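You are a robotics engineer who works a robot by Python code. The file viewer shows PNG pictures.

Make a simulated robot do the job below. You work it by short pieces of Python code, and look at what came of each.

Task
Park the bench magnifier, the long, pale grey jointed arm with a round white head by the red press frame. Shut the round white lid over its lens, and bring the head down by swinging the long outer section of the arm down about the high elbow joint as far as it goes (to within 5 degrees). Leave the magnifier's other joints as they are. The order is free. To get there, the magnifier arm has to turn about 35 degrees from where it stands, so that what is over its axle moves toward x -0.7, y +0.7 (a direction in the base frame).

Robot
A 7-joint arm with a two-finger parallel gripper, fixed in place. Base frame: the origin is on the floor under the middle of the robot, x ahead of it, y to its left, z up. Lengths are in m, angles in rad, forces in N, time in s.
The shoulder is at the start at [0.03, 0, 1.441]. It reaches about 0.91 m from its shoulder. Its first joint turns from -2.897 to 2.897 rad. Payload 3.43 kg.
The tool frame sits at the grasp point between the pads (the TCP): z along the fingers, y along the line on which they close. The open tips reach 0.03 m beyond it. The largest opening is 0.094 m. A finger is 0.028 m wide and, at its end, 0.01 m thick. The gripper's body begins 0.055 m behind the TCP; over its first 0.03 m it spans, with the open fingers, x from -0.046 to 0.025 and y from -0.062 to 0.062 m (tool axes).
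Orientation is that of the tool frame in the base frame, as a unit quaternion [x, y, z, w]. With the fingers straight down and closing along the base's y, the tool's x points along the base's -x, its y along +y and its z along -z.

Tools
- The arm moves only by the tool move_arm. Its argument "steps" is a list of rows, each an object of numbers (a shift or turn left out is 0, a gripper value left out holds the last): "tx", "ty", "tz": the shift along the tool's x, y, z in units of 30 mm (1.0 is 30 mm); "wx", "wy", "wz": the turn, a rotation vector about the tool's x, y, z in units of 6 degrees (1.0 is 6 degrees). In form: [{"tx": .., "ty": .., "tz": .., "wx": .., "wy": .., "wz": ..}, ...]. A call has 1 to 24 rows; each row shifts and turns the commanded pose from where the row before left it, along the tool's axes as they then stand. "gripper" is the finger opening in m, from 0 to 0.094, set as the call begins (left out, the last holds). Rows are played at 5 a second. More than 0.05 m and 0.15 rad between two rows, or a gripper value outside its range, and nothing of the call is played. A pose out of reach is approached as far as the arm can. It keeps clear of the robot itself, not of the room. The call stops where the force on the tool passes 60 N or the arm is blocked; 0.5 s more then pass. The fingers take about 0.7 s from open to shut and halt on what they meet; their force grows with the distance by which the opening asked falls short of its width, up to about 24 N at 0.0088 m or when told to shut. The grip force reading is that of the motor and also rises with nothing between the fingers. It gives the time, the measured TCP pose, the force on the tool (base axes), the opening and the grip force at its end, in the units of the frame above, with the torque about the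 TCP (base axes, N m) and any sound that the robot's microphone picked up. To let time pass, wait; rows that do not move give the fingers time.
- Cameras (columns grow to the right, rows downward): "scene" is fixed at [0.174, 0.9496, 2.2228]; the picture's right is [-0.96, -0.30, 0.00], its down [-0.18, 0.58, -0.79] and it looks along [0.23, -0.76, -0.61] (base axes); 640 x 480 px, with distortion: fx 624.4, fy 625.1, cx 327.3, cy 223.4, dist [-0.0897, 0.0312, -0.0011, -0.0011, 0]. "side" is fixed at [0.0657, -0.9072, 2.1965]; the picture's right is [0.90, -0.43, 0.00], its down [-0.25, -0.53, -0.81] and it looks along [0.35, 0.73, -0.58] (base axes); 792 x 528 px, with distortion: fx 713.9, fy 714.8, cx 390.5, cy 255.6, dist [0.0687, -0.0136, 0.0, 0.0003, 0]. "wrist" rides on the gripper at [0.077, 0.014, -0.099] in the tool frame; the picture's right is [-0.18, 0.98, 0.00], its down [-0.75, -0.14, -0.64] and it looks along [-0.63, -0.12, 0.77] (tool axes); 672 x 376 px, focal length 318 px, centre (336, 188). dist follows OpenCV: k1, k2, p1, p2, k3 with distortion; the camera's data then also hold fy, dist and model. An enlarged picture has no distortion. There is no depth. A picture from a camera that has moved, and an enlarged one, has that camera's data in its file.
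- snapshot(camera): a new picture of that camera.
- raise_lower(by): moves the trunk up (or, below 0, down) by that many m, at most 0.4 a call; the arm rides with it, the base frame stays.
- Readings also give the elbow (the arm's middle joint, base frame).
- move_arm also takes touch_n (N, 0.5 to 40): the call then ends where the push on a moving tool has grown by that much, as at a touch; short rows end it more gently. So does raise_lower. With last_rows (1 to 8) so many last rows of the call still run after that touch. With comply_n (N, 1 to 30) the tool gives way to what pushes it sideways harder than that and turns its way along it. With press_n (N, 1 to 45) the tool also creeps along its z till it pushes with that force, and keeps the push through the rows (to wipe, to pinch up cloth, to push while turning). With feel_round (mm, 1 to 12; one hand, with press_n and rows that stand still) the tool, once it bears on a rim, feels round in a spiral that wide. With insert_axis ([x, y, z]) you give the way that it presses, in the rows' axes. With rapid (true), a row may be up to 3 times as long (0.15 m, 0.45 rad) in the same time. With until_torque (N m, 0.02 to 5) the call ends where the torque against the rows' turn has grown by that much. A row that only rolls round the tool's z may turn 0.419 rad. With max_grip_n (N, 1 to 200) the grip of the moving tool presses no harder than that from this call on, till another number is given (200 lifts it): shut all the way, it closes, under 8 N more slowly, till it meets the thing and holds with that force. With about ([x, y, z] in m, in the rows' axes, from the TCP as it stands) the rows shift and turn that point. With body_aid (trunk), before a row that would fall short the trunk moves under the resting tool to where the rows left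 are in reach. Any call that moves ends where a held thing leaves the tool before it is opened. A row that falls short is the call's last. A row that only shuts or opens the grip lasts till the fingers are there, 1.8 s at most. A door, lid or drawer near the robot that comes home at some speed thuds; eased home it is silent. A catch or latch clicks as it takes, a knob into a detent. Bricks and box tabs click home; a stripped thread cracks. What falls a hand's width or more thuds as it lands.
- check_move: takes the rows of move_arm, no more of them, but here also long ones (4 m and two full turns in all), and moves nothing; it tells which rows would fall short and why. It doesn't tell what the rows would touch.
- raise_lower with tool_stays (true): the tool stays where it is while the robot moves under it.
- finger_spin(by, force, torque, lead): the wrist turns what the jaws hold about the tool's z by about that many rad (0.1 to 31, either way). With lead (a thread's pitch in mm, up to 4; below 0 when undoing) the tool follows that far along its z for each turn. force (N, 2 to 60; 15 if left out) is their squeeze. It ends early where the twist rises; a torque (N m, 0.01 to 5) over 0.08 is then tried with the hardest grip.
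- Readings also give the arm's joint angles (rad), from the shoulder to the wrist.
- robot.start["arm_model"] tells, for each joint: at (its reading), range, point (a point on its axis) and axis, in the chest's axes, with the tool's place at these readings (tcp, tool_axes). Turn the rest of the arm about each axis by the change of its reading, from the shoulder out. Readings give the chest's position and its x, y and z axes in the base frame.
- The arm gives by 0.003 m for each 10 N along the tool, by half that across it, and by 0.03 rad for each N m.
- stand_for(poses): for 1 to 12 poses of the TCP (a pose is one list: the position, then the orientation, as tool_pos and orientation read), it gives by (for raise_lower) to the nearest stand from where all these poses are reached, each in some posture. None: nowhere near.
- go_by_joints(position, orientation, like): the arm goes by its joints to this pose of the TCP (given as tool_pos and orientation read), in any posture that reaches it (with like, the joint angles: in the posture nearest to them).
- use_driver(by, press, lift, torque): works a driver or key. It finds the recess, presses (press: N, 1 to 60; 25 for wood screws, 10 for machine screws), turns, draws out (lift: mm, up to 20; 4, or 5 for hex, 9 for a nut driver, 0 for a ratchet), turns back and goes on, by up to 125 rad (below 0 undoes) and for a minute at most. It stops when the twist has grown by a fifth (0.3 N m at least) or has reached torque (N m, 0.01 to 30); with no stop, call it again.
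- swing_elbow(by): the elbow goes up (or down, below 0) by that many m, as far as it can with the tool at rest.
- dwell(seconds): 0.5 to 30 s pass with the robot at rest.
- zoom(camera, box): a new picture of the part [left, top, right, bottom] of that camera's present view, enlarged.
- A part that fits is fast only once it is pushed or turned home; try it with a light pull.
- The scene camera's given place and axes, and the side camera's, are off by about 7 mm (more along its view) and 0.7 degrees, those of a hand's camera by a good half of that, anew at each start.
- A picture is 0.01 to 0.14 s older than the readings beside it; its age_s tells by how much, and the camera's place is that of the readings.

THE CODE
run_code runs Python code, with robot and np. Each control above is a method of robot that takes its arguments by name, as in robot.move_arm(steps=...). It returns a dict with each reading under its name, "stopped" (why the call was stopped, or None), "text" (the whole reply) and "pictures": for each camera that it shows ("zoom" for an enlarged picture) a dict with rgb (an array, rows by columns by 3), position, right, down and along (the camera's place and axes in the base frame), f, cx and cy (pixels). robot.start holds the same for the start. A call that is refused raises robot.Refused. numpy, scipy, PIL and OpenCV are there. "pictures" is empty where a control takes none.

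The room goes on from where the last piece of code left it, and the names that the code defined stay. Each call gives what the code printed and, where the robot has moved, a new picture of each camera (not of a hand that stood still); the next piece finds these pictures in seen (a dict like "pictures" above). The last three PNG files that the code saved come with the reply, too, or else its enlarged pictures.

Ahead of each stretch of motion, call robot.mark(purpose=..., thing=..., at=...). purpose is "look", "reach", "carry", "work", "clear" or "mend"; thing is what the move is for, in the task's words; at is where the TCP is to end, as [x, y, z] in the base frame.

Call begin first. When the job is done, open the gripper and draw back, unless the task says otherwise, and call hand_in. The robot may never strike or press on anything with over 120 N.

Request:
begin()

```text
The code runs in /workdir/runs/start0.
time_s: 0.0
tool_pos: [0.3931, -0.0583, 1.6385]
orientation: [0.001, 1.0, -0.001, 0.0]
wrist_force: [-0.8, 0.8, -0.3]
moment: [-0.02, 0.0, 0.01]
finger_gap: 0.0942
gripper_force: 0.1
joint angles: [0.105, -0.014, -0.051, 1.58, 0.0, 1.576, -0.155]
elbow: [0.0631, -0.0036, 1.8052]
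trunk travel left (down, up): [-0.45, 0.14]
chest position: [-0.0002, -0.0001, 1.4409]
chest axes: [[1.0, 0.0, -0.0001], [0.0, 1.0, 0.0], [0.0001, 0.0, 1.0]]
at 0 s; pictures: scene, wrist, side
```

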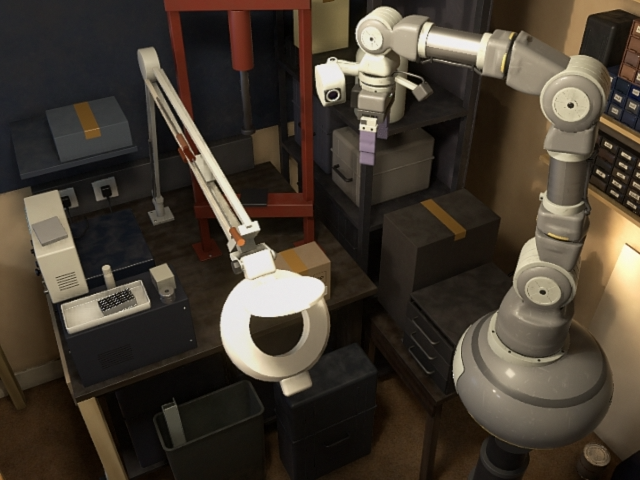

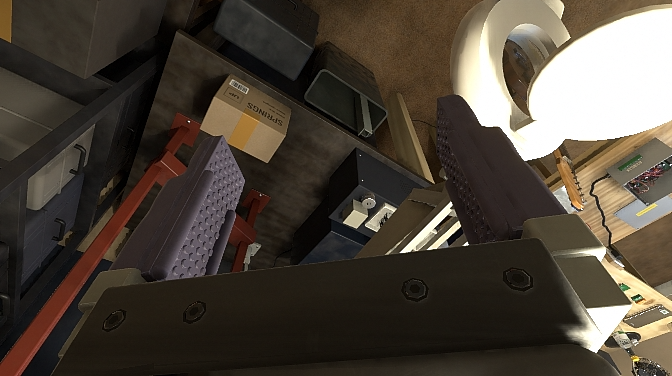

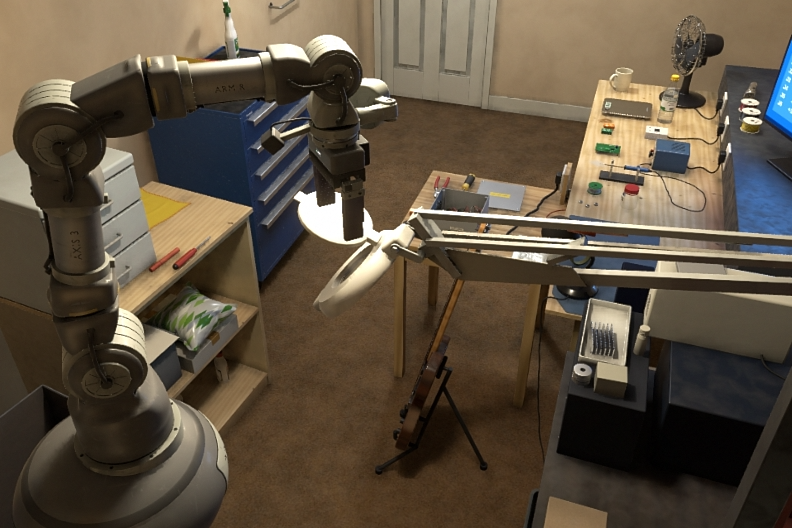

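```python
import json
print(robot.start.keys())
print(robot.start['arm_model'])
for k,v in robot.start['pictures'].items():
    print(k,{a:b for a,b in v.items() if a!='rgb'})
z1=robot.zoom(camera='scene',box=[190,210,370,410])
z2=robot.zoom(camera='side',box=[270,170,490,330])
z3=robot.zoom(camera='scene',box=[110,30,290,260])
for z in (z1,z2,z3): print(z['text'], {a:b for a,b in z['pictures']['zoom'].items() if a!='rgb'}, z['pictures']['zoom']['rgb'].shape)
```

```text
dict_keys(['stopped', 'text', 'time_s', 'tool_pos', 'orientation', 'wrist_force', 'moment', 'finger_gap', 'gripper_force', 'joint angles', 'elbow', 'trunk travel left (down, up)', 'chest position', 'chest axes', 'pictures', 'arm_model'])
{'at': [0.10559, -0.01326, -0.05079, 1.57865, -0.0007, 1.57603, -0.15621], 'range': [[-2.86234, 2.86234], [-1.46608, 2.05949], [-2.56563, 2.56563], [0.03491, 2.56563], [-2.86234, 2.86234], [-2.00713, 2.00713], [-3.00197, 3.00197]], 'point': [[0.0298, 0.0, -0.1654], [0.0298, 0.0, 0.0002], [0.0283, 0.0002, 0.1094], [0.062, -0.0053, 0.3647], [0.168, -0.022, 0.4028], [0.3937, -0.0576, 0.4041], [0.3937, -0.0576, 0.3341]], 'axis': [[0.0001, 0.0, -1.0], [0.1054, 0.9944, 0.0], [-0.0133, 0.0014, 0.9999], [0.1557, 0.9878, 0.0007], [0.9878, -0.1557, 0.0055], [0.1557, 0.9878, -0.0001], [0.0002, -0.0001, -1.0]], 'slides': [False, False, False, False, False, False, False], 'tcp': [0.3937, -0.0576, 0.1991], 'tool_axes': [[-1.0, 0.0001, -0.0002], [0.0001, 1.0, -0.0001], [0.0002, -0.0001, -1.0]]}
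scene {'position': array([0.174 , 0.9496, 2.2228]), 'right': array([-0.9553, -0.2955,  0.    ]), 'down': array([-0.1797,  0.581 , -0.7938]), 'along': array([ 0.2346, -0.7584, -0.6082]), 'f': 624.4, 'cx': 327.3, 'cy': 223.4, 'fy': 625.1, 'dist': array([-0.0897,  0.0312, -0.0011, -0.0011,  0.    ]), 'model': 'radial', 'age_s': 0.047}
wrist {'position': array([ 0.3166, -0.0422,  1.7394]), 'right': array([1.837e-01, 9.830e-01, 2.000e-04]), 'down': array([ 0.7537, -0.141 ,  0.6419]), 'along': array([ 0.6311, -0.1177, -0.7668]), 'f': 318.0, 'cx': 336.0, 'cy': 188.0, 'age_s': 0.026}
side {'position': array([ 0.0657, -0.9072,  2.1965]), 'right': array([ 0.9006, -0.4346,  0.    ]), 'down': array([-0.2536, -0.5255, -0.8121]), 'along': array([ 0.3529,  0.7314, -0.5835]), 'f': 713.9, 'cx': 390.5, 'cy': 255.6, 'fy': 714.8, 'dist': array([ 0.0687, -0.0136,  0.    ,  0.0003,  0.    ]), 'model': 'radial', 'age_s': 0.084}
2.37 times; it has an f, cx and cy of its own {'position': array([0.174 , 0.9496, 2.2228]), 'right': array([-0.9553, -0.2955,  0.    ]), 'down': array([-0.1797,  0.581 , -0.7938]), 'along': array([ 0.2346, -0.7584, -0.6082]), 'f': 1482.2, 'cx': 433.5, 'cy': 31.7, 'age_s': 0.047} (480, 640, 3)
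3.28 times; it has an f, cx and cy of its own {'position': array([ 0.0657, -0.9072,  2.1965]), 'right': array([ 0.9006, -0.4346,  0.    ]), 'down': array([-0.2536, -0.5255, -0.8121]), 'along': array([ 0.3529,  0.7314, -0.5835]), 'f': 2341.7, 'cx': 430.2, 'cy': 280.1, 'age_s': 0.084} (524, 792, 3)
2.06 times; it has an f, cx and cy of its own {'position': array([0.174 , 0.9496, 2.2228]), 'right': array([-0.9553, -0.2955,  0.    ]), 'down': array([-0.1797,  0.581 , -0.7938]), 'along': array([ 0.2346, -0.7584, -0.6082]), 'f': 1284.2, 'cx': 585.3, 'cy': 403.8, 'age_s': 0.047} (480, 640, 3)
at 0 s; pictures: 002_zoom.png, 003_zoom.png, 004_zoom.png
```

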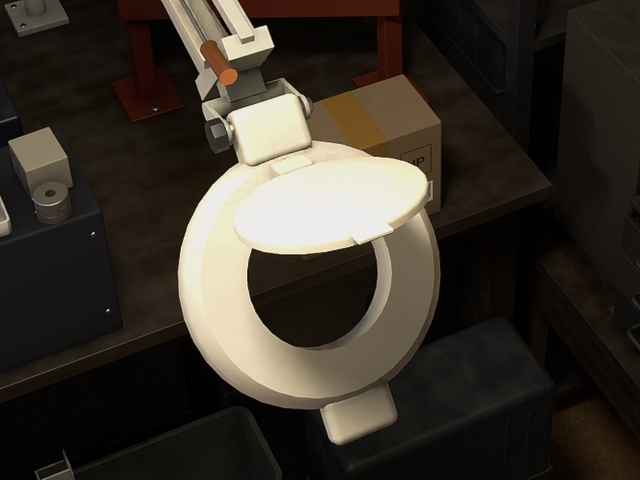

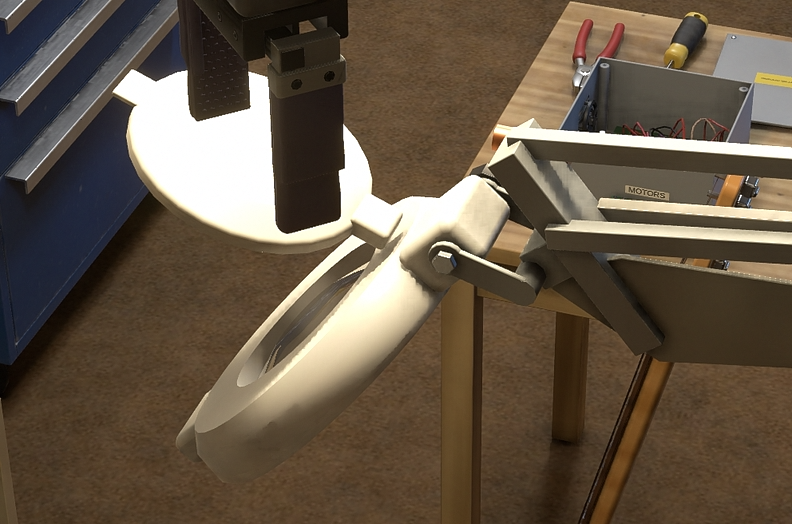

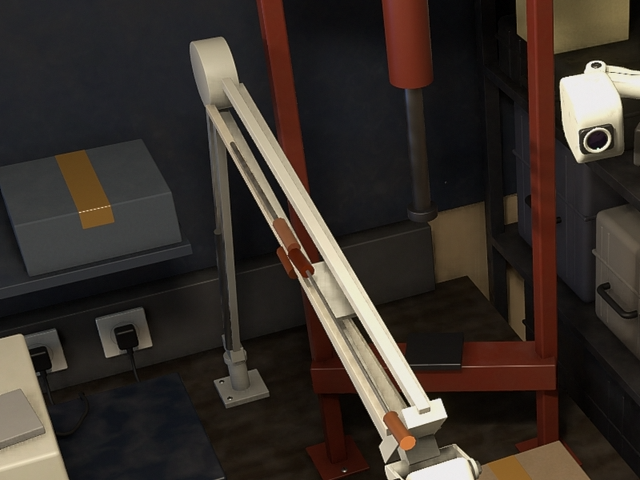

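```python
import cv2
from PIL import Image
from scipy.spatial.transform import Rotation as Rot
def ray(cam,u,v):
    if 'dist' in cam and cam.get('dist') is not None:
        K=np.array([[cam['f'],0,cam['cx']],[0,cam.get('fy',cam['f']),cam['cy']],[0,0,1]])
        x,y=cv2.undistortPoints(np.array([[[u,v]]],float),K,np.array(cam['dist'],float)).ravel()
    else:
        x=(u-cam['cx'])/cam['f']; y=(v-cam['cy'])/cam['f']
    d=x*np.array(cam['right'])+y*np.array(cam['down'])+np.array(cam['along'])
    return np.array(cam['position'],float),d/np.linalg.norm(d)
def proj(cam,P):
    P=np.atleast_2d(np.array(P,float))-np.array(cam['position'])
    X=np.stack([P@cam['right'],P@cam['down'],P@cam['along']],1)
    if 'dist' in cam and cam.get('dist') is not None:
        K=np.array([[cam['f'],0,cam['cx']],[0,cam.get('fy',cam['f']),cam['cy']],[0,0,1]])
        return cv2.projectPoints(X,np.zeros(3),np.zeros(3),K,np.array(cam['dist'],float))[0].reshape(-1,2)
    return np.stack([cam['f']*X[:,0]/X[:,2]+cam['cx'],cam['f']*X[:,1]/X[:,2]+cam['cy']],1)
def tri(*obs):
    A=np.zeros((3,3));b=np.zeros(3);rs=[]
    for cam,u,v in obs:
        o,d=ray(cam,u,v);M=np.eye(3)-np.outer(d,d);A+=M;b+=M@o;rs.append((o,M))
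    p=np.linalg.solve(A,b)
    return p,[round(float(np.linalg.norm(M@(p-o))),4) for o,M in rs]
S0=robot.start['pictures']
Z1,Z2,Z3=[z['pictures']['zoom'] for z in (z1,z2,z3)]
z4=robot.zoom(camera='side',box=[390,170,792,330]);Z4=z4['pictures']['zoom']
z5=robot.zoom(camera='wrist',box=[400,0,672,260]);Z5=z5['pictures']['zoom']
z6=robot.zoom(camera='scene',box=[205,200,305,300]);Z6=z6['pictures']['zoom']
np.set_printoptions(precision=4,suppress=True)
print('tab', tri((Z1,375,237),(Z2,122,82)))
print('hinge',tri((Z1,290,163),(Z2,390,228)))
```

```text
tab (array([0.4272, 0.2591, 1.477 ]), [0.0036, 0.0036])
hinge (array([0.5449, 0.1378, 1.4099]), [0.0017, 0.0017])
at 0 s; pictures: 005_zoom.png, 006_zoom.png, 007_zoom.png
```

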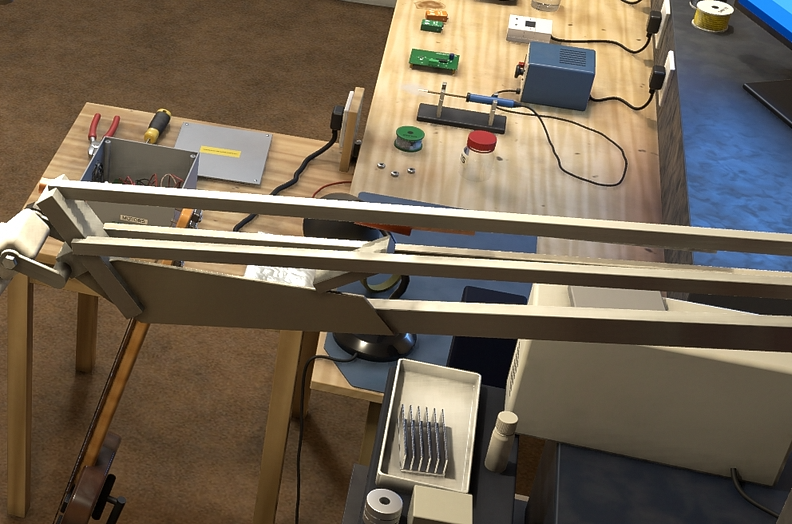

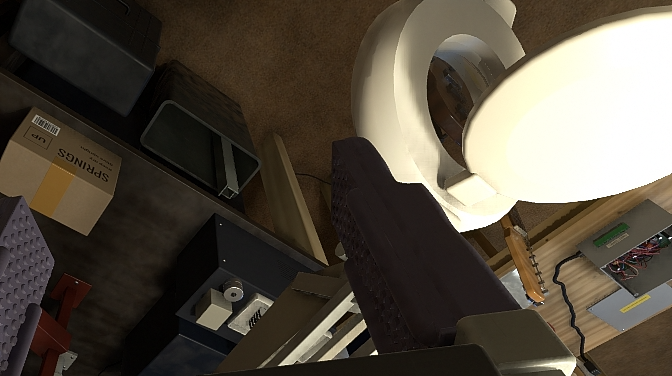

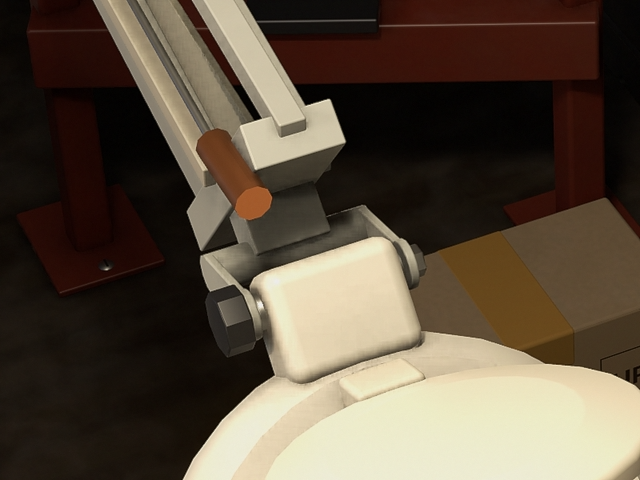

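```python
z7=robot.zoom(camera='side',box=[360,190,492,290]);Z7=z7['pictures']['zoom']
z8=robot.zoom(camera='scene',box=[115,35,215,125]);Z8=z8['pictures']['zoom']
z9=robot.zoom(camera='scene',box=[140,110,260,230]);Z9=z9['pictures']['zoom']
```

```text
at 0 s; pictures: 008_zoom.png, 009_zoom.png, 010_zoom.png
```

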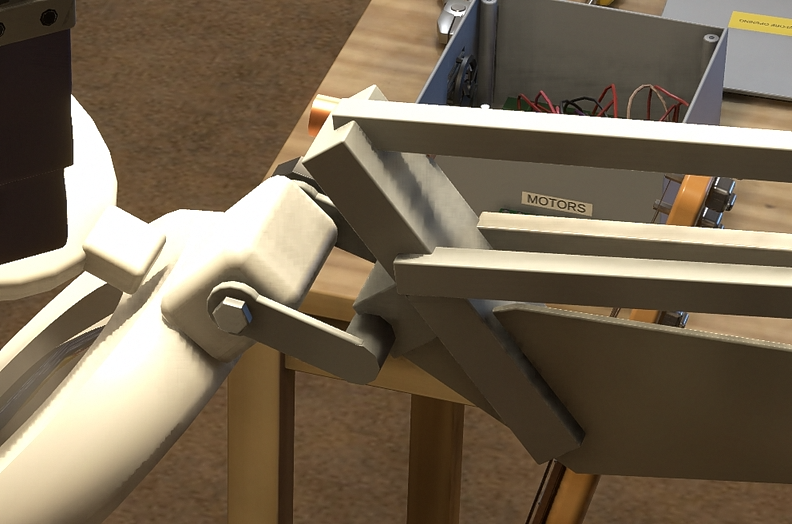

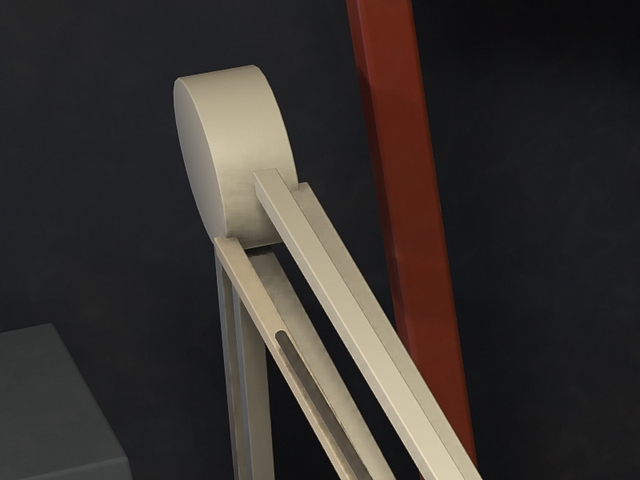

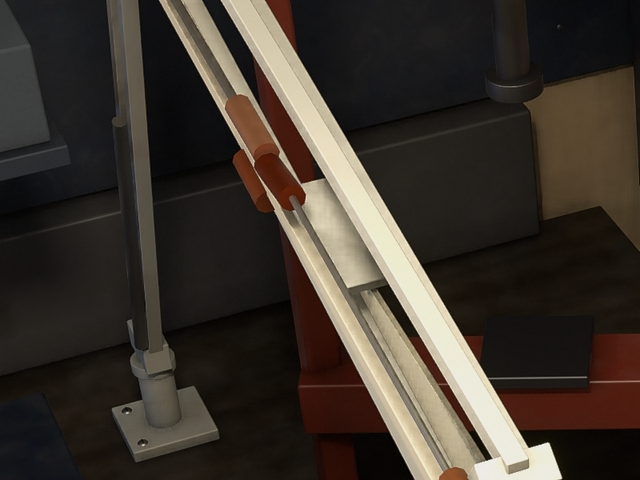

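```python
z10=robot.zoom(camera='side',box=[285,180,417,268]);Z10=z10['pictures']['zoom']
z11=robot.zoom(camera='side',box=[295,225,427,325]);Z11=z11['pictures']['zoom']
z12=robot.zoom(camera='scene',box=[210,260,340,400]);Z12=z12['pictures']['zoom']
```

```text
at 0 s; pictures: 011_zoom.png, 012_zoom.png, 013_zoom.png
```

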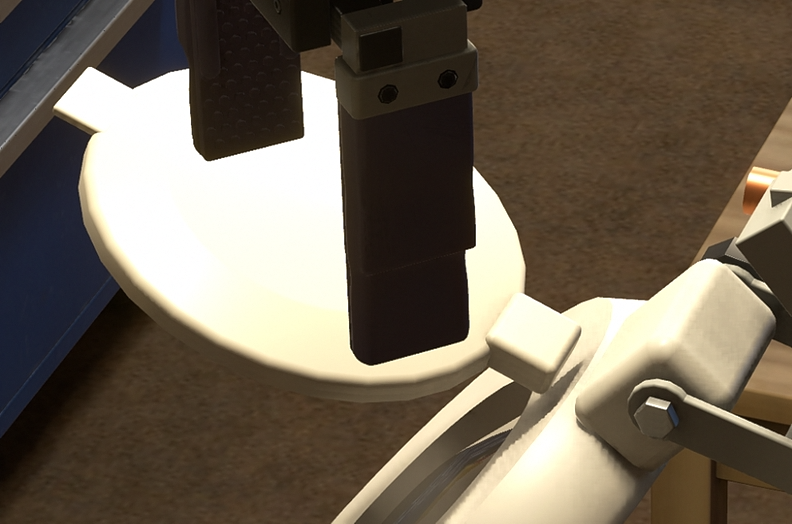

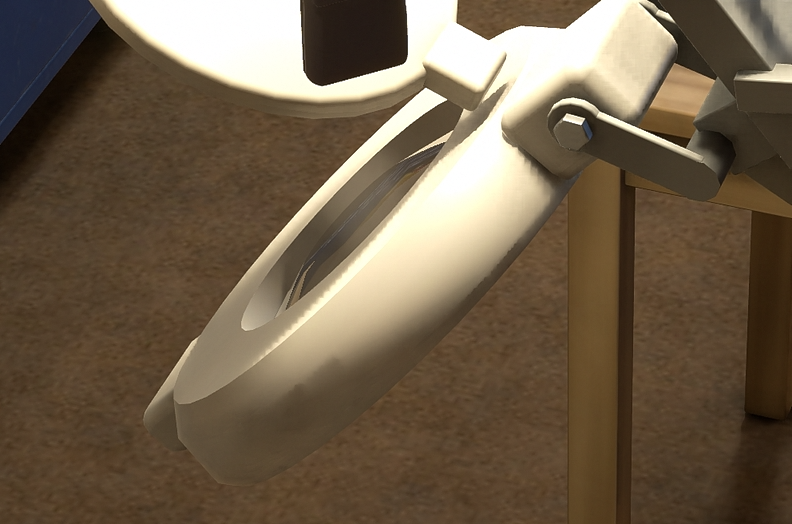

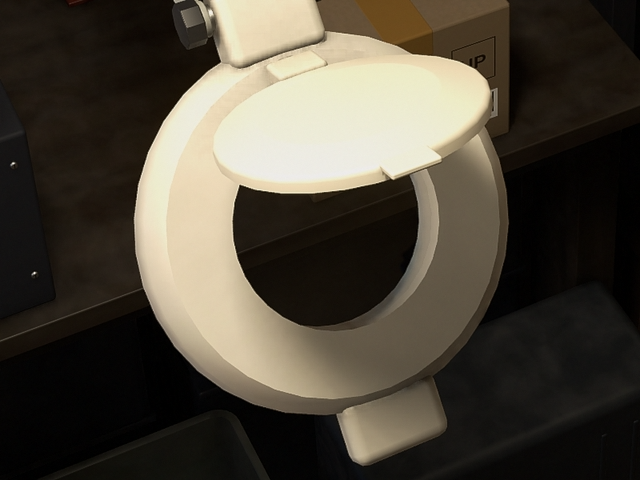

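```python
pts={}
for n,o in dict(
 tabN=[(Z12,441,158),(Z10,54,105)],tabF=[(Z12,391,177),(Z10,88,67)],
 hNF=[(Z6,424,377),(Z10,487,335)],hFF=[(Z6,355,400),(Z10,520,294)],hNB=[(Z6,402,357),(Z10,548,366)],hFB=[(Z6,338,377),(Z10,580,328)],
 bolt=[(Z6,423,260),(Z10,654,419)],
 brNB=[(Z6,331,100),(Z7,355,122)],brNF=[(Z6,346,142),(Z7,303,160)],brFB=[(Z6,236,126),(Z7,374,86)],
 barN=[(Z6,305,119),(Z7,333,112)],
 orange=[(Z6,254,202),(Z7,313,116)],
 ).items():
    p,e=tri(*o);pts[n]=p;print(n,p,e)
for a,b in (('tabF','tabN'),('hFF','hNF'),('hFB','hNB'),('brFB','brNB')):
    d=pts[a]-pts[b];print(a,d,np.degrees(np.arctan2(d[1],d[0])))
tab=(pts['tabN']+pts['tabF'])/2; hb=(pts['hNB']+pts['hFB'])/2; br=(pts['brNB']+pts['brFB'])/2
for a,b in ((tab,hb),(tab,br)):
    d=a-b;print(d,np.linalg.norm(d),np.degrees(np.arctan2(d[1],d[0])),np.degrees(np.arcsin(d[2]/np.linalg.norm(d))))
# top bar near-top edge: planes
def plane(cam,a,b):
    o,d1=ray(cam,*a);_,d2=ray(cam,*b);n=np.cross(d1,d2);n/=np.linalg.norm(n);return n,n@o
o,d1=ray(Z6,305,119);_,d2=ray(Z8,274,168)
n1=np.cross(d1,d2);n1/=np.linalg.norm(n1)
n2,c2=plane(Z4,(48,186),(790,238))
dd=np.cross(n1,n2);dd/=np.linalg.norm(dd);print('bar dir',dd,np.degrees(np.arctan2(dd[1],dd[0])),np.degrees(np.arcsin(dd[2])))
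t=(c2-n2@o)/(n2@d2);print('bar elbow end',o+t*d2)
# robot gripper check of camera calibration
tp=np.array(robot.start['tool_pos']);R0=Rot.from_quat(robot.start['orientation']).as_matrix()
for s in (1,-1):
  for x in (.014,-.014):
    P=tp+R0@np.array([x,s*0.047,0.03]);P2=tp+R0@np.array([x,s*0.057,0.03]);print(s,x,proj(Z10,P),proj(Z10,P2),proj(S0['scene'],P2))
z13=robot.zoom(camera='scene',box=[300,50,440,180]);Z13=z13['pictures']['zoom']
z14=robot.zoom(camera='side',box=[240,60,450,250]);Z14=z14['pictures']['zoom']
```

```text
tabN [0.4176 0.2494 1.4785] [0.0029, 0.0029]
tabF [0.4366 0.2687 1.478 ] [0.0033, 0.0033]
hNF [0.5224 0.1436 1.421 ] [0.0017, 0.0017]
hFF [0.5435 0.163  1.4197] [0.0022, 0.0022]
hNB [0.5375 0.1284 1.414 ] [0.0022, 0.0022]
hFB [0.5577 0.146  1.4127] [0.0027, 0.0027]
bolt [0.5492 0.0768 1.4213] [0.0007, 0.0007]
brNB [0.5909 0.0701 1.4932] [0.0031, 0.0031]
brNF [0.5786 0.0791 1.4783] [0.0007, 0.0007]
brFB [0.6169 0.0967 1.4897] [0.0019, 0.0019]
barN [0.5931 0.0848 1.491 ] [0.0006, 0.0006]
orange [0.6026 0.1165 1.4696] [0.0016, 0.0016]
tabF [ 0.019   0.0193 -0.0005] 45.45201855802126
hFF [ 0.0211  0.0194 -0.0013] 42.61819794813978
hFB [ 0.0202  0.0175 -0.0014] 41.05008552282777
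brFB [ 0.026   0.0267 -0.0034] 45.71382843059114
[-0.1205  0.1218  0.0649] 0.18325837430874795 134.6886021102804 20.74796114673896
[-0.1768  0.1756 -0.0132] 0.24958505740558962 135.19188289194065 -3.026760146753062
bar dir [ 0.7008 -0.7018  0.1281] -45.0416443733237 7.360841627851939
bar elbow end [ 1.0468 -0.3702  1.572 ]
1 0.014 [[220.2058 170.8606]] [[206.3991 152.6958]] [[373.6478 167.8664]]
1 -0.014 [[319.8617 146.4078]] [[305.5267 128.561 ]] [[358.889  165.4218]]
-1 0.014 [[359.5051 354.129 ]] [[375.4184 375.0653]] [[387.5115 138.1461]]
-1 -0.014 [[464.3977 326.3533]] [[480.8985 346.8966]] [[373.7326 136.0218]]
at 0 s; pictures: 014_zoom.png, 015_zoom.png
```

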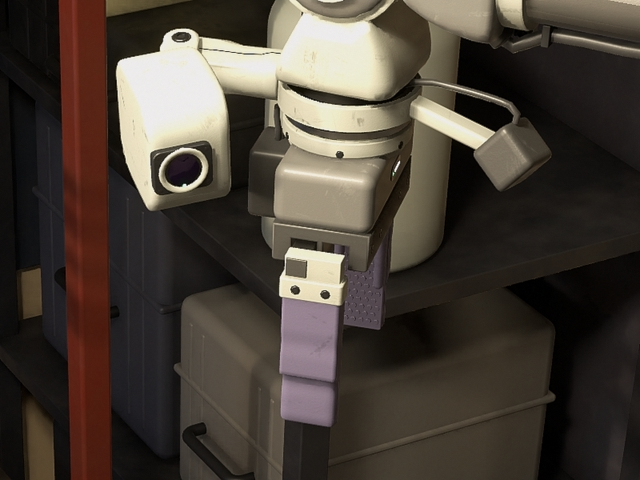

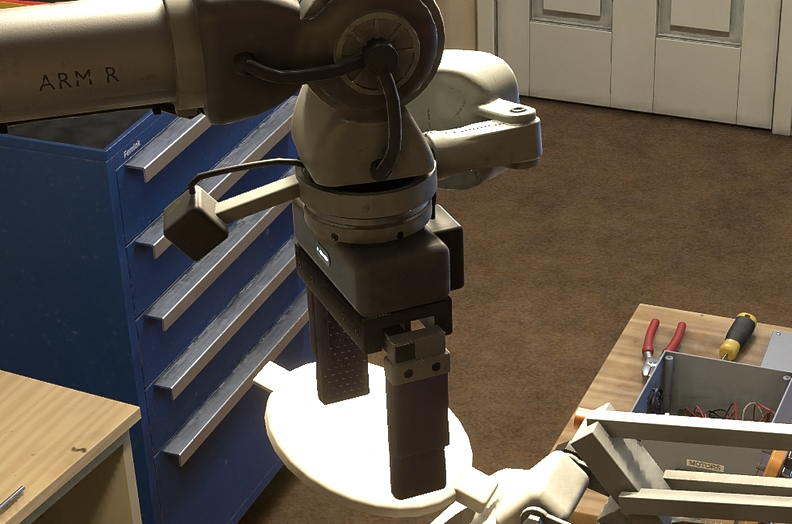

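```python
from scipy.optimize import least_squares
U=np.array([-1,1,0])/2**.5; W=np.array([1,1,0])/2**.5; ZZ=np.array([0,0,1.])
def uwz(p): p=np.array(p); return np.array([p@U,p@W,p[2]])
def xyz(u,w,z): return u*U+w*W+z*ZZ
for k,p in pts.items(): print(k,uwz(p))
def onplane(cam,u,v,n,c):
    o,d=ray(cam,u,v);return o+d*(c-n@o)/(n@d)
outer=[(Z12,p) for p in [(167,225),(172,180),(185,140),(181,295),(215,345),(275,388),(335,400),(395,388),(450,350),(485,295),(499,235),(497,185),(480,135)]]+[(Z11,p) for p in [(175,398),(187,403),(235,375),(197,340),(260,255),(330,178),(420,93)]]
inner=[(Z12,p) for p in [(233,225),(238,187),(248,277),(280,313),(335,330),(385,318),(422,278),(439,222),(428,172)]]+[(Z11,p) for p in [(243,325),(252,330),(290,308),(350,255),(420,180),(255,290),(300,228),(370,158),(445,100)]]
def circ(c,el,az,r,n=720):
    a=np.array([np.cos(az)*np.cos(el),np.sin(az)*np.cos(el),np.sin(el)]);b=np.array([np.sin(az),-np.cos(az),0])
    t=np.linspace(0,2*np.pi,n)[:,None];return c+r*(np.cos(t)*a+np.sin(t)*b)
def cres(obs,C):
    out=[];cache={}
    for cam,p in obs:
        if id(cam) not in cache: cache[id(cam)]=proj(cam,C)
        q=cache[id(cam)];i=np.argmin(np.linalg.norm(q[:-1]-p,axis=1));t=q[i+1]-q[i];t/=np.linalg.norm(t)
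        e=np.array(p)-q[i];out.append(e[0]*t[1]-e[1]*t[0])
    return out
f=lambda x: cres(outer,circ(x[:3],x[3],x[4],x[5]))+cres(inner,circ(x[:3],x[3],x[4],x[6]))
s=least_squares(f,[0.5,0.18,1.33,-0.95,np.radians(135),0.1,0.06],diff_step=1e-4)
head=s.x;print('head',s.x[:3],uwz(s.x[:3]),np.degrees(s.x[3:5]),s.x[5:],np.round(s.fun,1))
# elbow disc
w0=0.485
for p in [(178,80),(174,95),(186,165),(205,222),(226,225),(222,185),(205,120),(200,158)]:
    print(p,uwz(onplane(Z8,*p,W,w0+0.023)))
print('right',uwz(onplane(Z8,255,66,W,w0-0.023)))
for p in [(163,420),(152,352)]:
    print('base',uwz(onplane(Z9,*p,W,w0)),onplane(Z9,*p,W,w0))
print('white cam',tri((Z13,180,37),(Z14,516,108)))
print('box corner',tri((S0['scene'],330,261),(S0['wrist'],228,76)))
print('bench corner',tri((S0['scene'],377,289),(S0['wrist'],178,31)))
print('base plate',tri((Z9,219,431),(S0['wrist'],254,242)))
```

```text
tabN [-0.1189  0.4716  1.4785]
tabF [-0.1187  0.4987  1.478 ]
hNF [-0.2678  0.4709  1.421 ]
hFF [-0.269   0.4996  1.4197]
hNB [-0.2893  0.4709  1.414 ]
hFB [-0.2911  0.4976  1.4127]
bolt [-0.334   0.4426  1.4213]
brNB [-0.3683  0.4673  1.4932]
brNF [-0.3532  0.465   1.4783]
brFB [-0.3678  0.5046  1.4897]
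barN [-0.3594  0.4794  1.491 ]
orange [-0.3438  0.5085  1.4696]
head [0.5069 0.1776 1.3344] [-0.2328  0.4841  1.3344] [-47.6254 135.7183] [0.0995 0.0618] [ 0.6  1.5  3.6 -0.4 -2.9 -2.1 -1.2 -0.8 -1.6 -3.5 -4.5 -3.4 -2.3  7.6
  5.4 -3.1  1.1 -0.1 -1.  -1.2  1.4  2.4 -0.7 -1.3 -2.7 -2.3 -5.4 -4.3
 -3.9  6.1  5.4  0.5 -1.6 -1.9  2.9  3.1  0.4 -0.9]
(178, 80) [-1.0475  0.508   1.6065]
(174, 95) [-1.0662  0.508   1.5922]
(186, 165) [-1.0707  0.508   1.5535]
(205, 222) [-1.0488  0.508   1.5313]
(226, 225) [-0.9945  0.508   1.5512]
(222, 185) [-0.9854  0.508   1.5755]
(205, 120) [-0.9973  0.508   1.6042]
(200, 158) [-1.029  0.508  1.573]
right [-1.0846  0.462   1.5923]
base [-1.3434  0.485   0.8686] [ 1.2929 -0.607   0.8686]
base [-1.3284  0.485   0.9539] [ 1.2823 -0.5964  0.9539]
white cam (array([ 0.475 , -0.052 ,  1.7857]), [0.0002, 0.0002])
box corner (array([ 0.5383, -0.3118,  1.0766]), [0.0185, 0.0185])
bench corner (array([ 0.453 , -0.4837,  0.8476]), [0.0016, 0.0016])
base plate (array([ 1.176 , -0.5193,  0.945 ]), [0.0, 0.0])
at 0 s; pictures: none, as the robot has not moved
```

```python
print('cyl on dark box',uwz(tri((S0['scene'],167,289),(S0['side'],583,368))[0]))
print('bottle top',uwz(tri((S0['scene'],106,267),(S0['side'],645,328))[0]))
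print('dark box corner',uwz(tri((S0['scene'],188,301),(S0['side'],566,396))[0]))
lidp=[(Z10,p) for p in [(95,140),(84,180),(92,225),(125,275),(200,333),(300,375),(390,387),(460,372),(523,260),(510,215),(480,175),(320,75),(160,78)]]+[(Z12,p) for p in [(213,143),(222,115),(255,90),(340,62),(400,55),(450,60),(480,75),(489,95),(470,127),(350,177),(290,183),(240,175)]]
s=least_squares(lambda x:cres(lidp,circ(x[:3],x[3],np.radians(135),x[4])),[0.48,0.2,1.445,0.36,0.075],diff_step=1e-4)
print('lid',uwz(s.x[:3]),np.degrees(s.x[3]),s.x[4],np.round(s.fun,1))
def toolR(tilt):
    t=np.radians(tilt);z=-(np.sin(t)*U+np.cos(t)*ZZ);x=-W;y=np.cross(z,x);return np.stack([x,y,z],1)
def rows(p0,R0,poses):
    out=[]
    for p,R in poses:
        t=R0.T@(p-p0)/0.03;w=np.degrees(Rot.from_matrix(R0.T@R).as_rotvec())/6
        out.append(dict(tx=float(t[0]),ty=float(t[1]),tz=float(t[2]),wx=float(w[0]),wy=float(w[1]),wz=float(w[2])));p0,R0=p,R
    return out
def pose(r): return np.array(r['tool_pos']),Rot.from_quat(r['orientation']).as_matrix()
H=np.array([-0.289,1.407]);E=np.array([-1.04,1.56])
def lidpose(a,tilt,off=0.,r=0.135,h=0.008):
    A=np.radians(a);d=np.array([np.cos(A),np.sin(A)]);n=np.array([-np.sin(A),np.cos(A)])
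    c=H+r*d+(h+off+0.009*abs(np.sin(np.radians(tilt+a))))*n
    R=toolR(tilt);return xyz(c[0],w0,c[1])-0.03*R[:,2],R
B0=np.array([-0.40,1.496])
def barpose(th,off=0.):
    T=np.radians(th);M=np.array([[np.cos(T),np.sin(T)],[-np.sin(T),np.cos(T)]])
    c=E+M@(B0-E);R=toolR(7.4+th);return xyz(c[0],w0,c[1])-(0.03+off)*R[:,2],R
plan=[lidpose(21,0,0.025),lidpose(0,9),lidpose(-25,20),lidpose(-48,30),lidpose(-48,30,0.05),barpose(0,0.03),barpose(0),barpose(12),barpose(24),barpose(35),barpose(40)]
for p,R in plan: print(p)
print(robot.check_move(steps=rows(*pose(robot.start),plan))['text'])
```

```text
cyl on dark box [-0.712   0.6101  1.0834]
bottle top [-0.8252  0.739   1.125 ]
dark box corner [-0.6899  0.5644  1.036 ]
lid [-0.2012  0.4823  1.4433] 21.236395948212685 0.07563436815993593 [ -1.7   3.6   6.6   5.3   1.1   0.4   1.7   0.6  -5.7  -2.8  -3.9   1.2
  -0.2   5.1   9.4   7.9   2.8   0.9  -1.9  -6.7 -11.4  -8.   -4.6  -2.1
   0.6]
[0.4674 0.2185 1.5192]
[0.4485 0.2374 1.446 ]
[0.4509 0.235  1.3861]
[0.4672 0.2187 1.3399]
[0.4409 0.245  1.3733]
[0.6203 0.0656 1.5555]
[0.6231 0.0628 1.5258]
[0.638  0.0479 1.3926]
[0.6723 0.0136 1.2668]
[ 0.7193 -0.0334  1.1626]
[ 0.7451 -0.0592  1.1199]
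every row is in reach
at 0 s; pictures: scene, wrist, side
```

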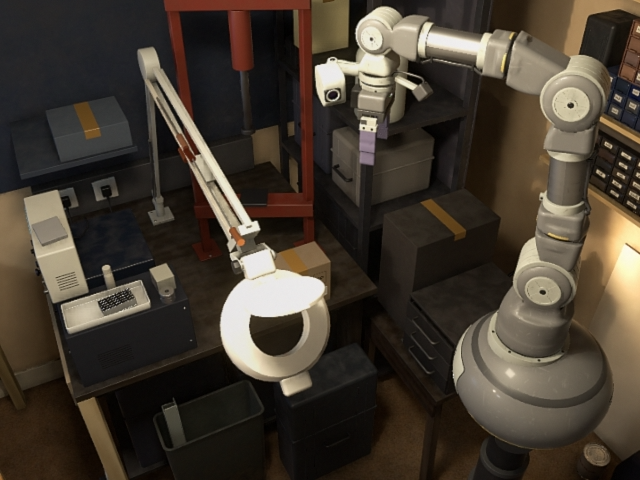

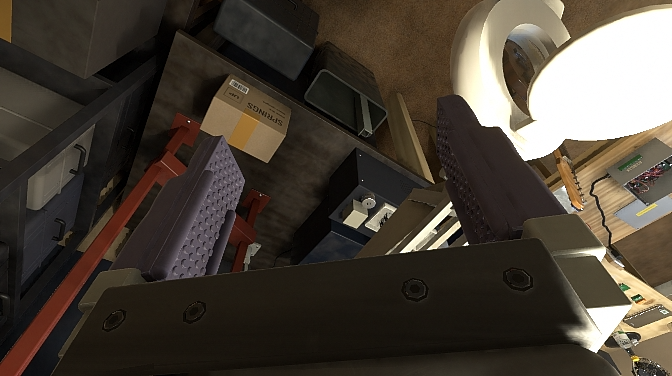

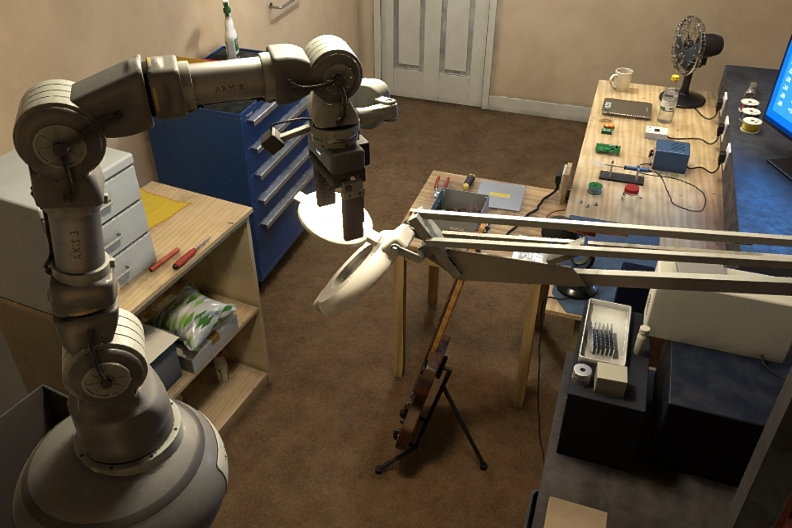

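```python
from scipy.spatial.transform import Slerp
def bez(ctrl,R0,R1,n):
    sl=Slerp([0,1],Rot.from_matrix([R0,R1]));out=[]
    for i in range(1,n+1):
        s=i/n;s=s*s*(3-2*s);P=[np.array(c,float) for c in ctrl]
        while len(P)>1:P=[(1-s)*a+s*b for a,b in zip(P[:-1],P[1:])]
        out.append((P[0],sl(s).as_matrix()))
    return out
p0,R0=pose(robot.start);p1,R1=lidpose(21,0,0.02)
path=bez([p0,p1+np.array([0,0,0.10]),p1],R0,R1,16)
robot.mark(purpose='reach',thing='round white lid of the magnifier',at=p1.tolist())
r=robot.move_arm(steps=rows(p0,R0,path),gripper=0.0);print(r['text']);print(p1,Rot.from_matrix(R1).as_quat())
cmd=(p1,R1)
S1=r['pictures']
A1=robot.zoom(camera='side',box=[270,150,450,330])['pictures']['zoom']
A2=robot.zoom(camera='scene',box=[190,210,370,410])['pictures']['zoom']
```

```text
time_s: 3.8
tool_pos: [0.4662, 0.2212, 1.5159]
orientation: [-0.383, 0.924, -0.001, -0.001]
wrist_force: [0.1, -1.1, 1.2]
moment: [0.01, -0.01, 0.01]
finger_gap: 0.0
gripper_force: 16.8
joint angles: [-0.251, 0.346, 0.291, 1.497, -0.103, 1.316, -0.232]
elbow: [0.1822, 0.0473, 1.7726]
joints allow a turn about the tool's z of: [3.491, -3.491]
trunk travel left (down, up): [-0.45, 0.14]
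chest position: [0.0, 0.0001, 1.4409]
chest axes: [[1.0, 0.0, -0.0003], [0.0, 1.0, -0.0001], [0.0003, 0.0001, 1.0]]
[0.4661 0.2198 1.5145] [-0.3827  0.9239  0.      0.    ]
at 4 s; pictures: scene, wrist, side, 019_zoom.png, 020_zoom.png
```

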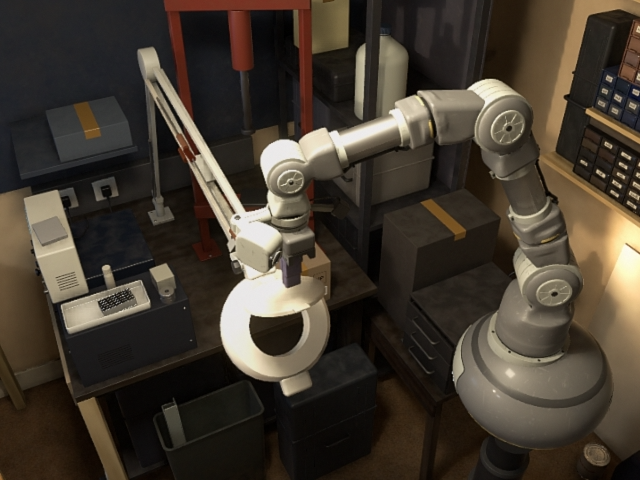

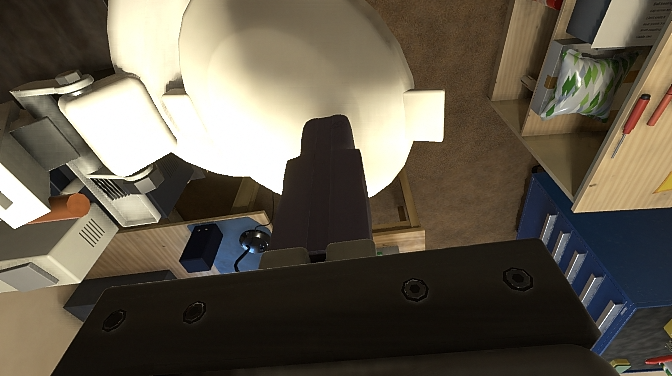

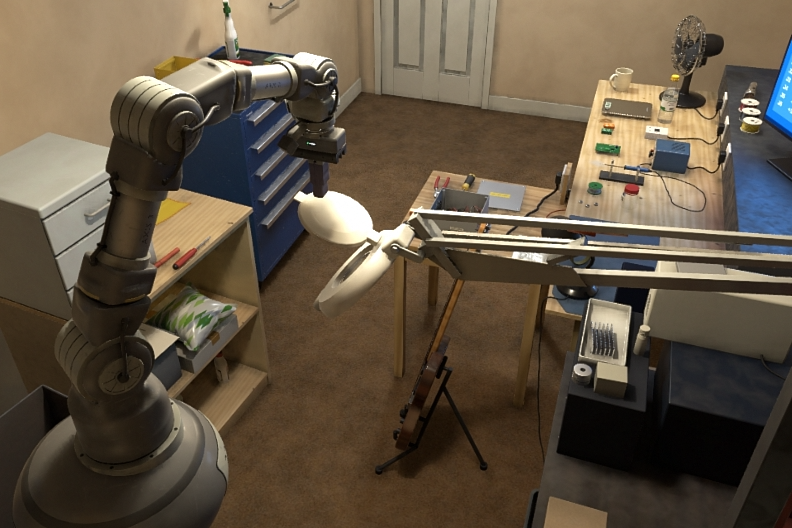

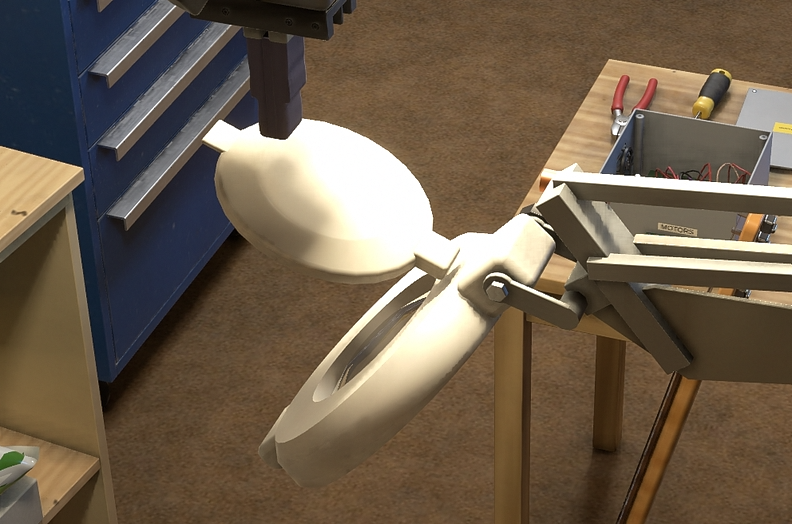

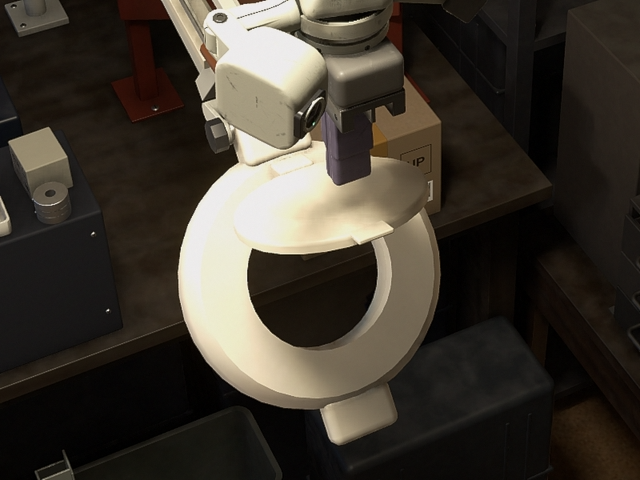

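```python
Wc=S1['wrist']
for k,p in pts.items(): print(k,proj(Wc,p))
print('tabN',uwz(tri((Wc,444,90),(Z12,441,158),(Z10,54,105))[0]),tri((Wc,444,90),(Z12,441,158),(Z10,54,105))[1])
print('tabF',uwz(tri((Wc,443,141),(Z12,391,177),(Z10,88,67))[0]),tri((Wc,443,141),(Z12,391,177),(Z10,88,67))[1])
p,R=pose(r)
for x in (.014,-.014):
  for y in (.01,-.01):
    P=p+R@np.array([x,y,0.03]);print(x,y,proj(A1,P),proj(A2,P),proj(Wc,P))
print('tip seen',uwz(tri((A1,280,128),(A2,350,176))[0]),'true',uwz(p+R@np.array([0,0,0.03])))
A3=robot.zoom(camera='wrist',box=[0,20,300,260])['pictures']['zoom']
A4=robot.zoom(camera='side',box=[285,170,417,258])['pictures']['zoom']
A5=robot.zoom(camera='scene',box=[240,240,346,320])['pictures']['zoom']
for x in (.014,-.014):
  for y in (.01,-.01):
    P=p+R@np.array([x,y,0.03]);print(x,y,proj(A4,P),proj(A5,P))
```

```text
Traceback (most recent call last):
  File "code9", line 2, in <module>
    Wc=S1['wrist']
       ~~^^^^^^^^^
KeyError: 'wrist'
at 4 s; pictures: none, as the robot has not moved
```

```python
S1=dict(seen);Wc=S1['wrist']
for k,p in pts.items(): print(k,proj(Wc,p))
print('tabN',uwz(tri((Wc,444,90),(Z12,441,158),(Z10,54,105))[0]),tri((Wc,444,90),(Z12,441,158),(Z10,54,105))[1])
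print('tabF',uwz(tri((Wc,443,141),(Z12,391,177),(Z10,88,67))[0]),tri((Wc,443,141),(Z12,391,177),(Z10,88,67))[1])
p,R=pose(r)
print('tip seen',uwz(tri((A1,280,128),(A2,350,176))[0]),'true',uwz(p+R@np.array([0,0,0.03])))
A3=robot.zoom(camera='wrist',box=[0,20,300,260])['pictures']['zoom']
A4=robot.zoom(camera='side',box=[285,170,417,258])['pictures']['zoom']
A5=robot.zoom(camera='scene',box=[240,240,346,320])['pictures']['zoom']
for x in (.014,-.014):
  for y in (.01,-.01):
    P=p+R@np.array([x,y,0.03]);print(x,y,proj(A4,P),proj(A5,P),proj(Wc,P))
```

```text
tabN [[449.1132  82.7722]]
tabF [[447.1478 134.9709]]
hNF [[183.3978  89.1599]]
hFF [[202.5783 127.9665]]
hNB [[157.0938  90.6915]]
hFB [[175.615  125.7485]]
bolt [[58.2943 64.1763]]
brNB [[-64.9249 177.8328]]
brNF [[-16.8524 152.3553]]
brFB [[  5.3335 224.7143]]
barN [[-23.6315 190.8818]]
orange [[ 70.093 200.204]]
tabN [-0.1196  0.4727  1.4786] [0.0024, 0.0019, 0.0041]
tabF [-0.1194  0.4996  1.4783] [0.0023, 0.0022, 0.0045]
tip seen [-0.1711  0.4809  1.491 ] true [-0.1733  0.486   1.4859]
0.014 0.01 [[185.2926 163.2683]] [[362.013  287.3294]] [[350.2051 108.2206]]
0.014 -0.01 [[242.3301 173.8093]] [[331.8889 245.1184]] [[305.9817 115.9157]]
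-0.014 0.01 [[220.2927 121.6938]] [[272.96   319.4082]] [[359.0729 159.8315]]
-0.014 -0.01 [[276.5819 131.9113]] [[243.7113 276.3698]] [[319.6037 165.9146]]
at 4 s; pictures: 022_zoom.png, 023_zoom.png, 024_zoom.png
```

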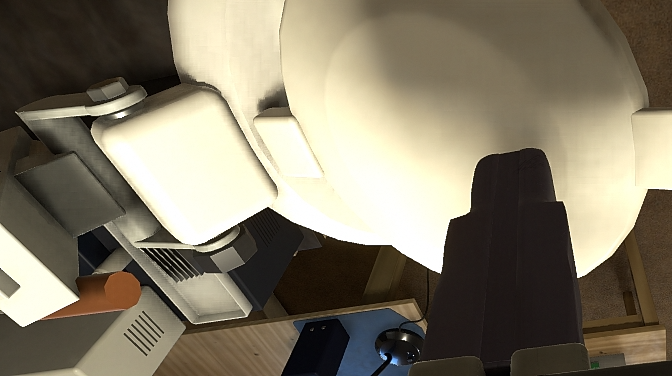

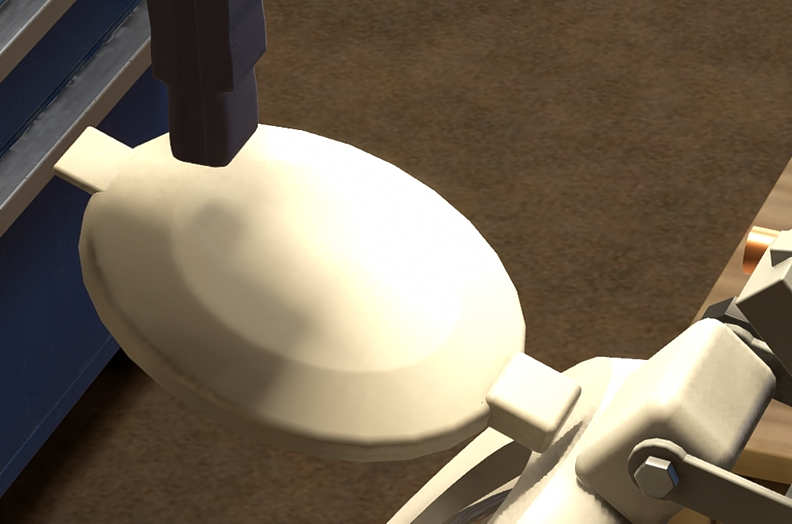

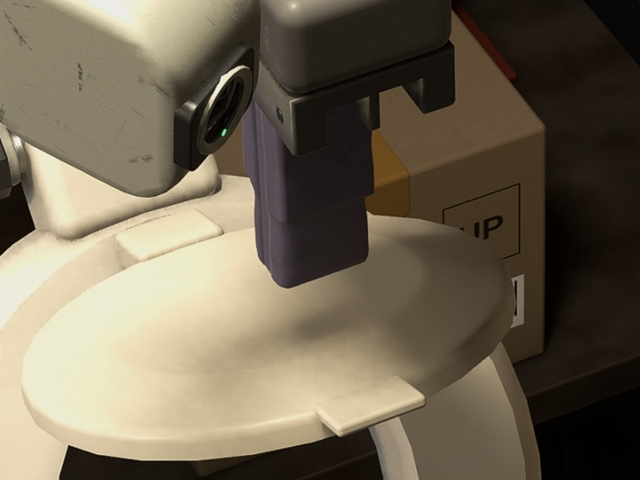

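```python
w0=0.488;H=np.array([-0.291,1.403])
def lp(a,off=0.): return lidpose(a,max(0,(21-a)*32/69),off,r=0.132,h=0.013)
angs=np.linspace(24,-33,20)
path=[lp(a) for a in angs]
robot.mark(purpose='work',thing='round white lid of the magnifier',at=lp(-47)[0].tolist())
r=robot.move_arm(steps=rows(*cmd,path),touch_n=6);print(r['text']);print(path[-1][0])
cmd=path[-1] if not r['stopped'] else pose(r)
A1=robot.zoom(camera='side',box=[270,170,490,330])['pictures']['zoom']
A2=robot.zoom(camera='scene',box=[190,210,370,410])['pictures']['zoom']
```

```text
time_s: 10.4
tool_pos: [0.4574, 0.2337, 1.3728]
orientation: [-0.373, 0.902, -0.2, 0.084]
wrist_force: [0.2, -0.2, -0.8]
moment: [0.0, 0.0, 0.01]
finger_gap: 0.0
gripper_force: 16.9
joint angles: [-0.567, 0.454, 0.138, 1.841, -0.642, 0.913, 0.325]
elbow: [0.1905, 0.1056, 1.7509]
joints allow a turn about the tool's z of: [4.014, -3.665]
trunk travel left (down, up): [-0.45, 0.14]
chest position: [-0.0001, 0.0002, 1.4409]
chest axes: [[1.0, 0.0, -0.0002], [0.0, 1.0, -0.0002], [0.0002, 0.0002, 1.0]]
[0.4581 0.232  1.3702]
at 10 s; pictures: scene, wrist, side, 026_zoom.png, 027_zoom.png
```

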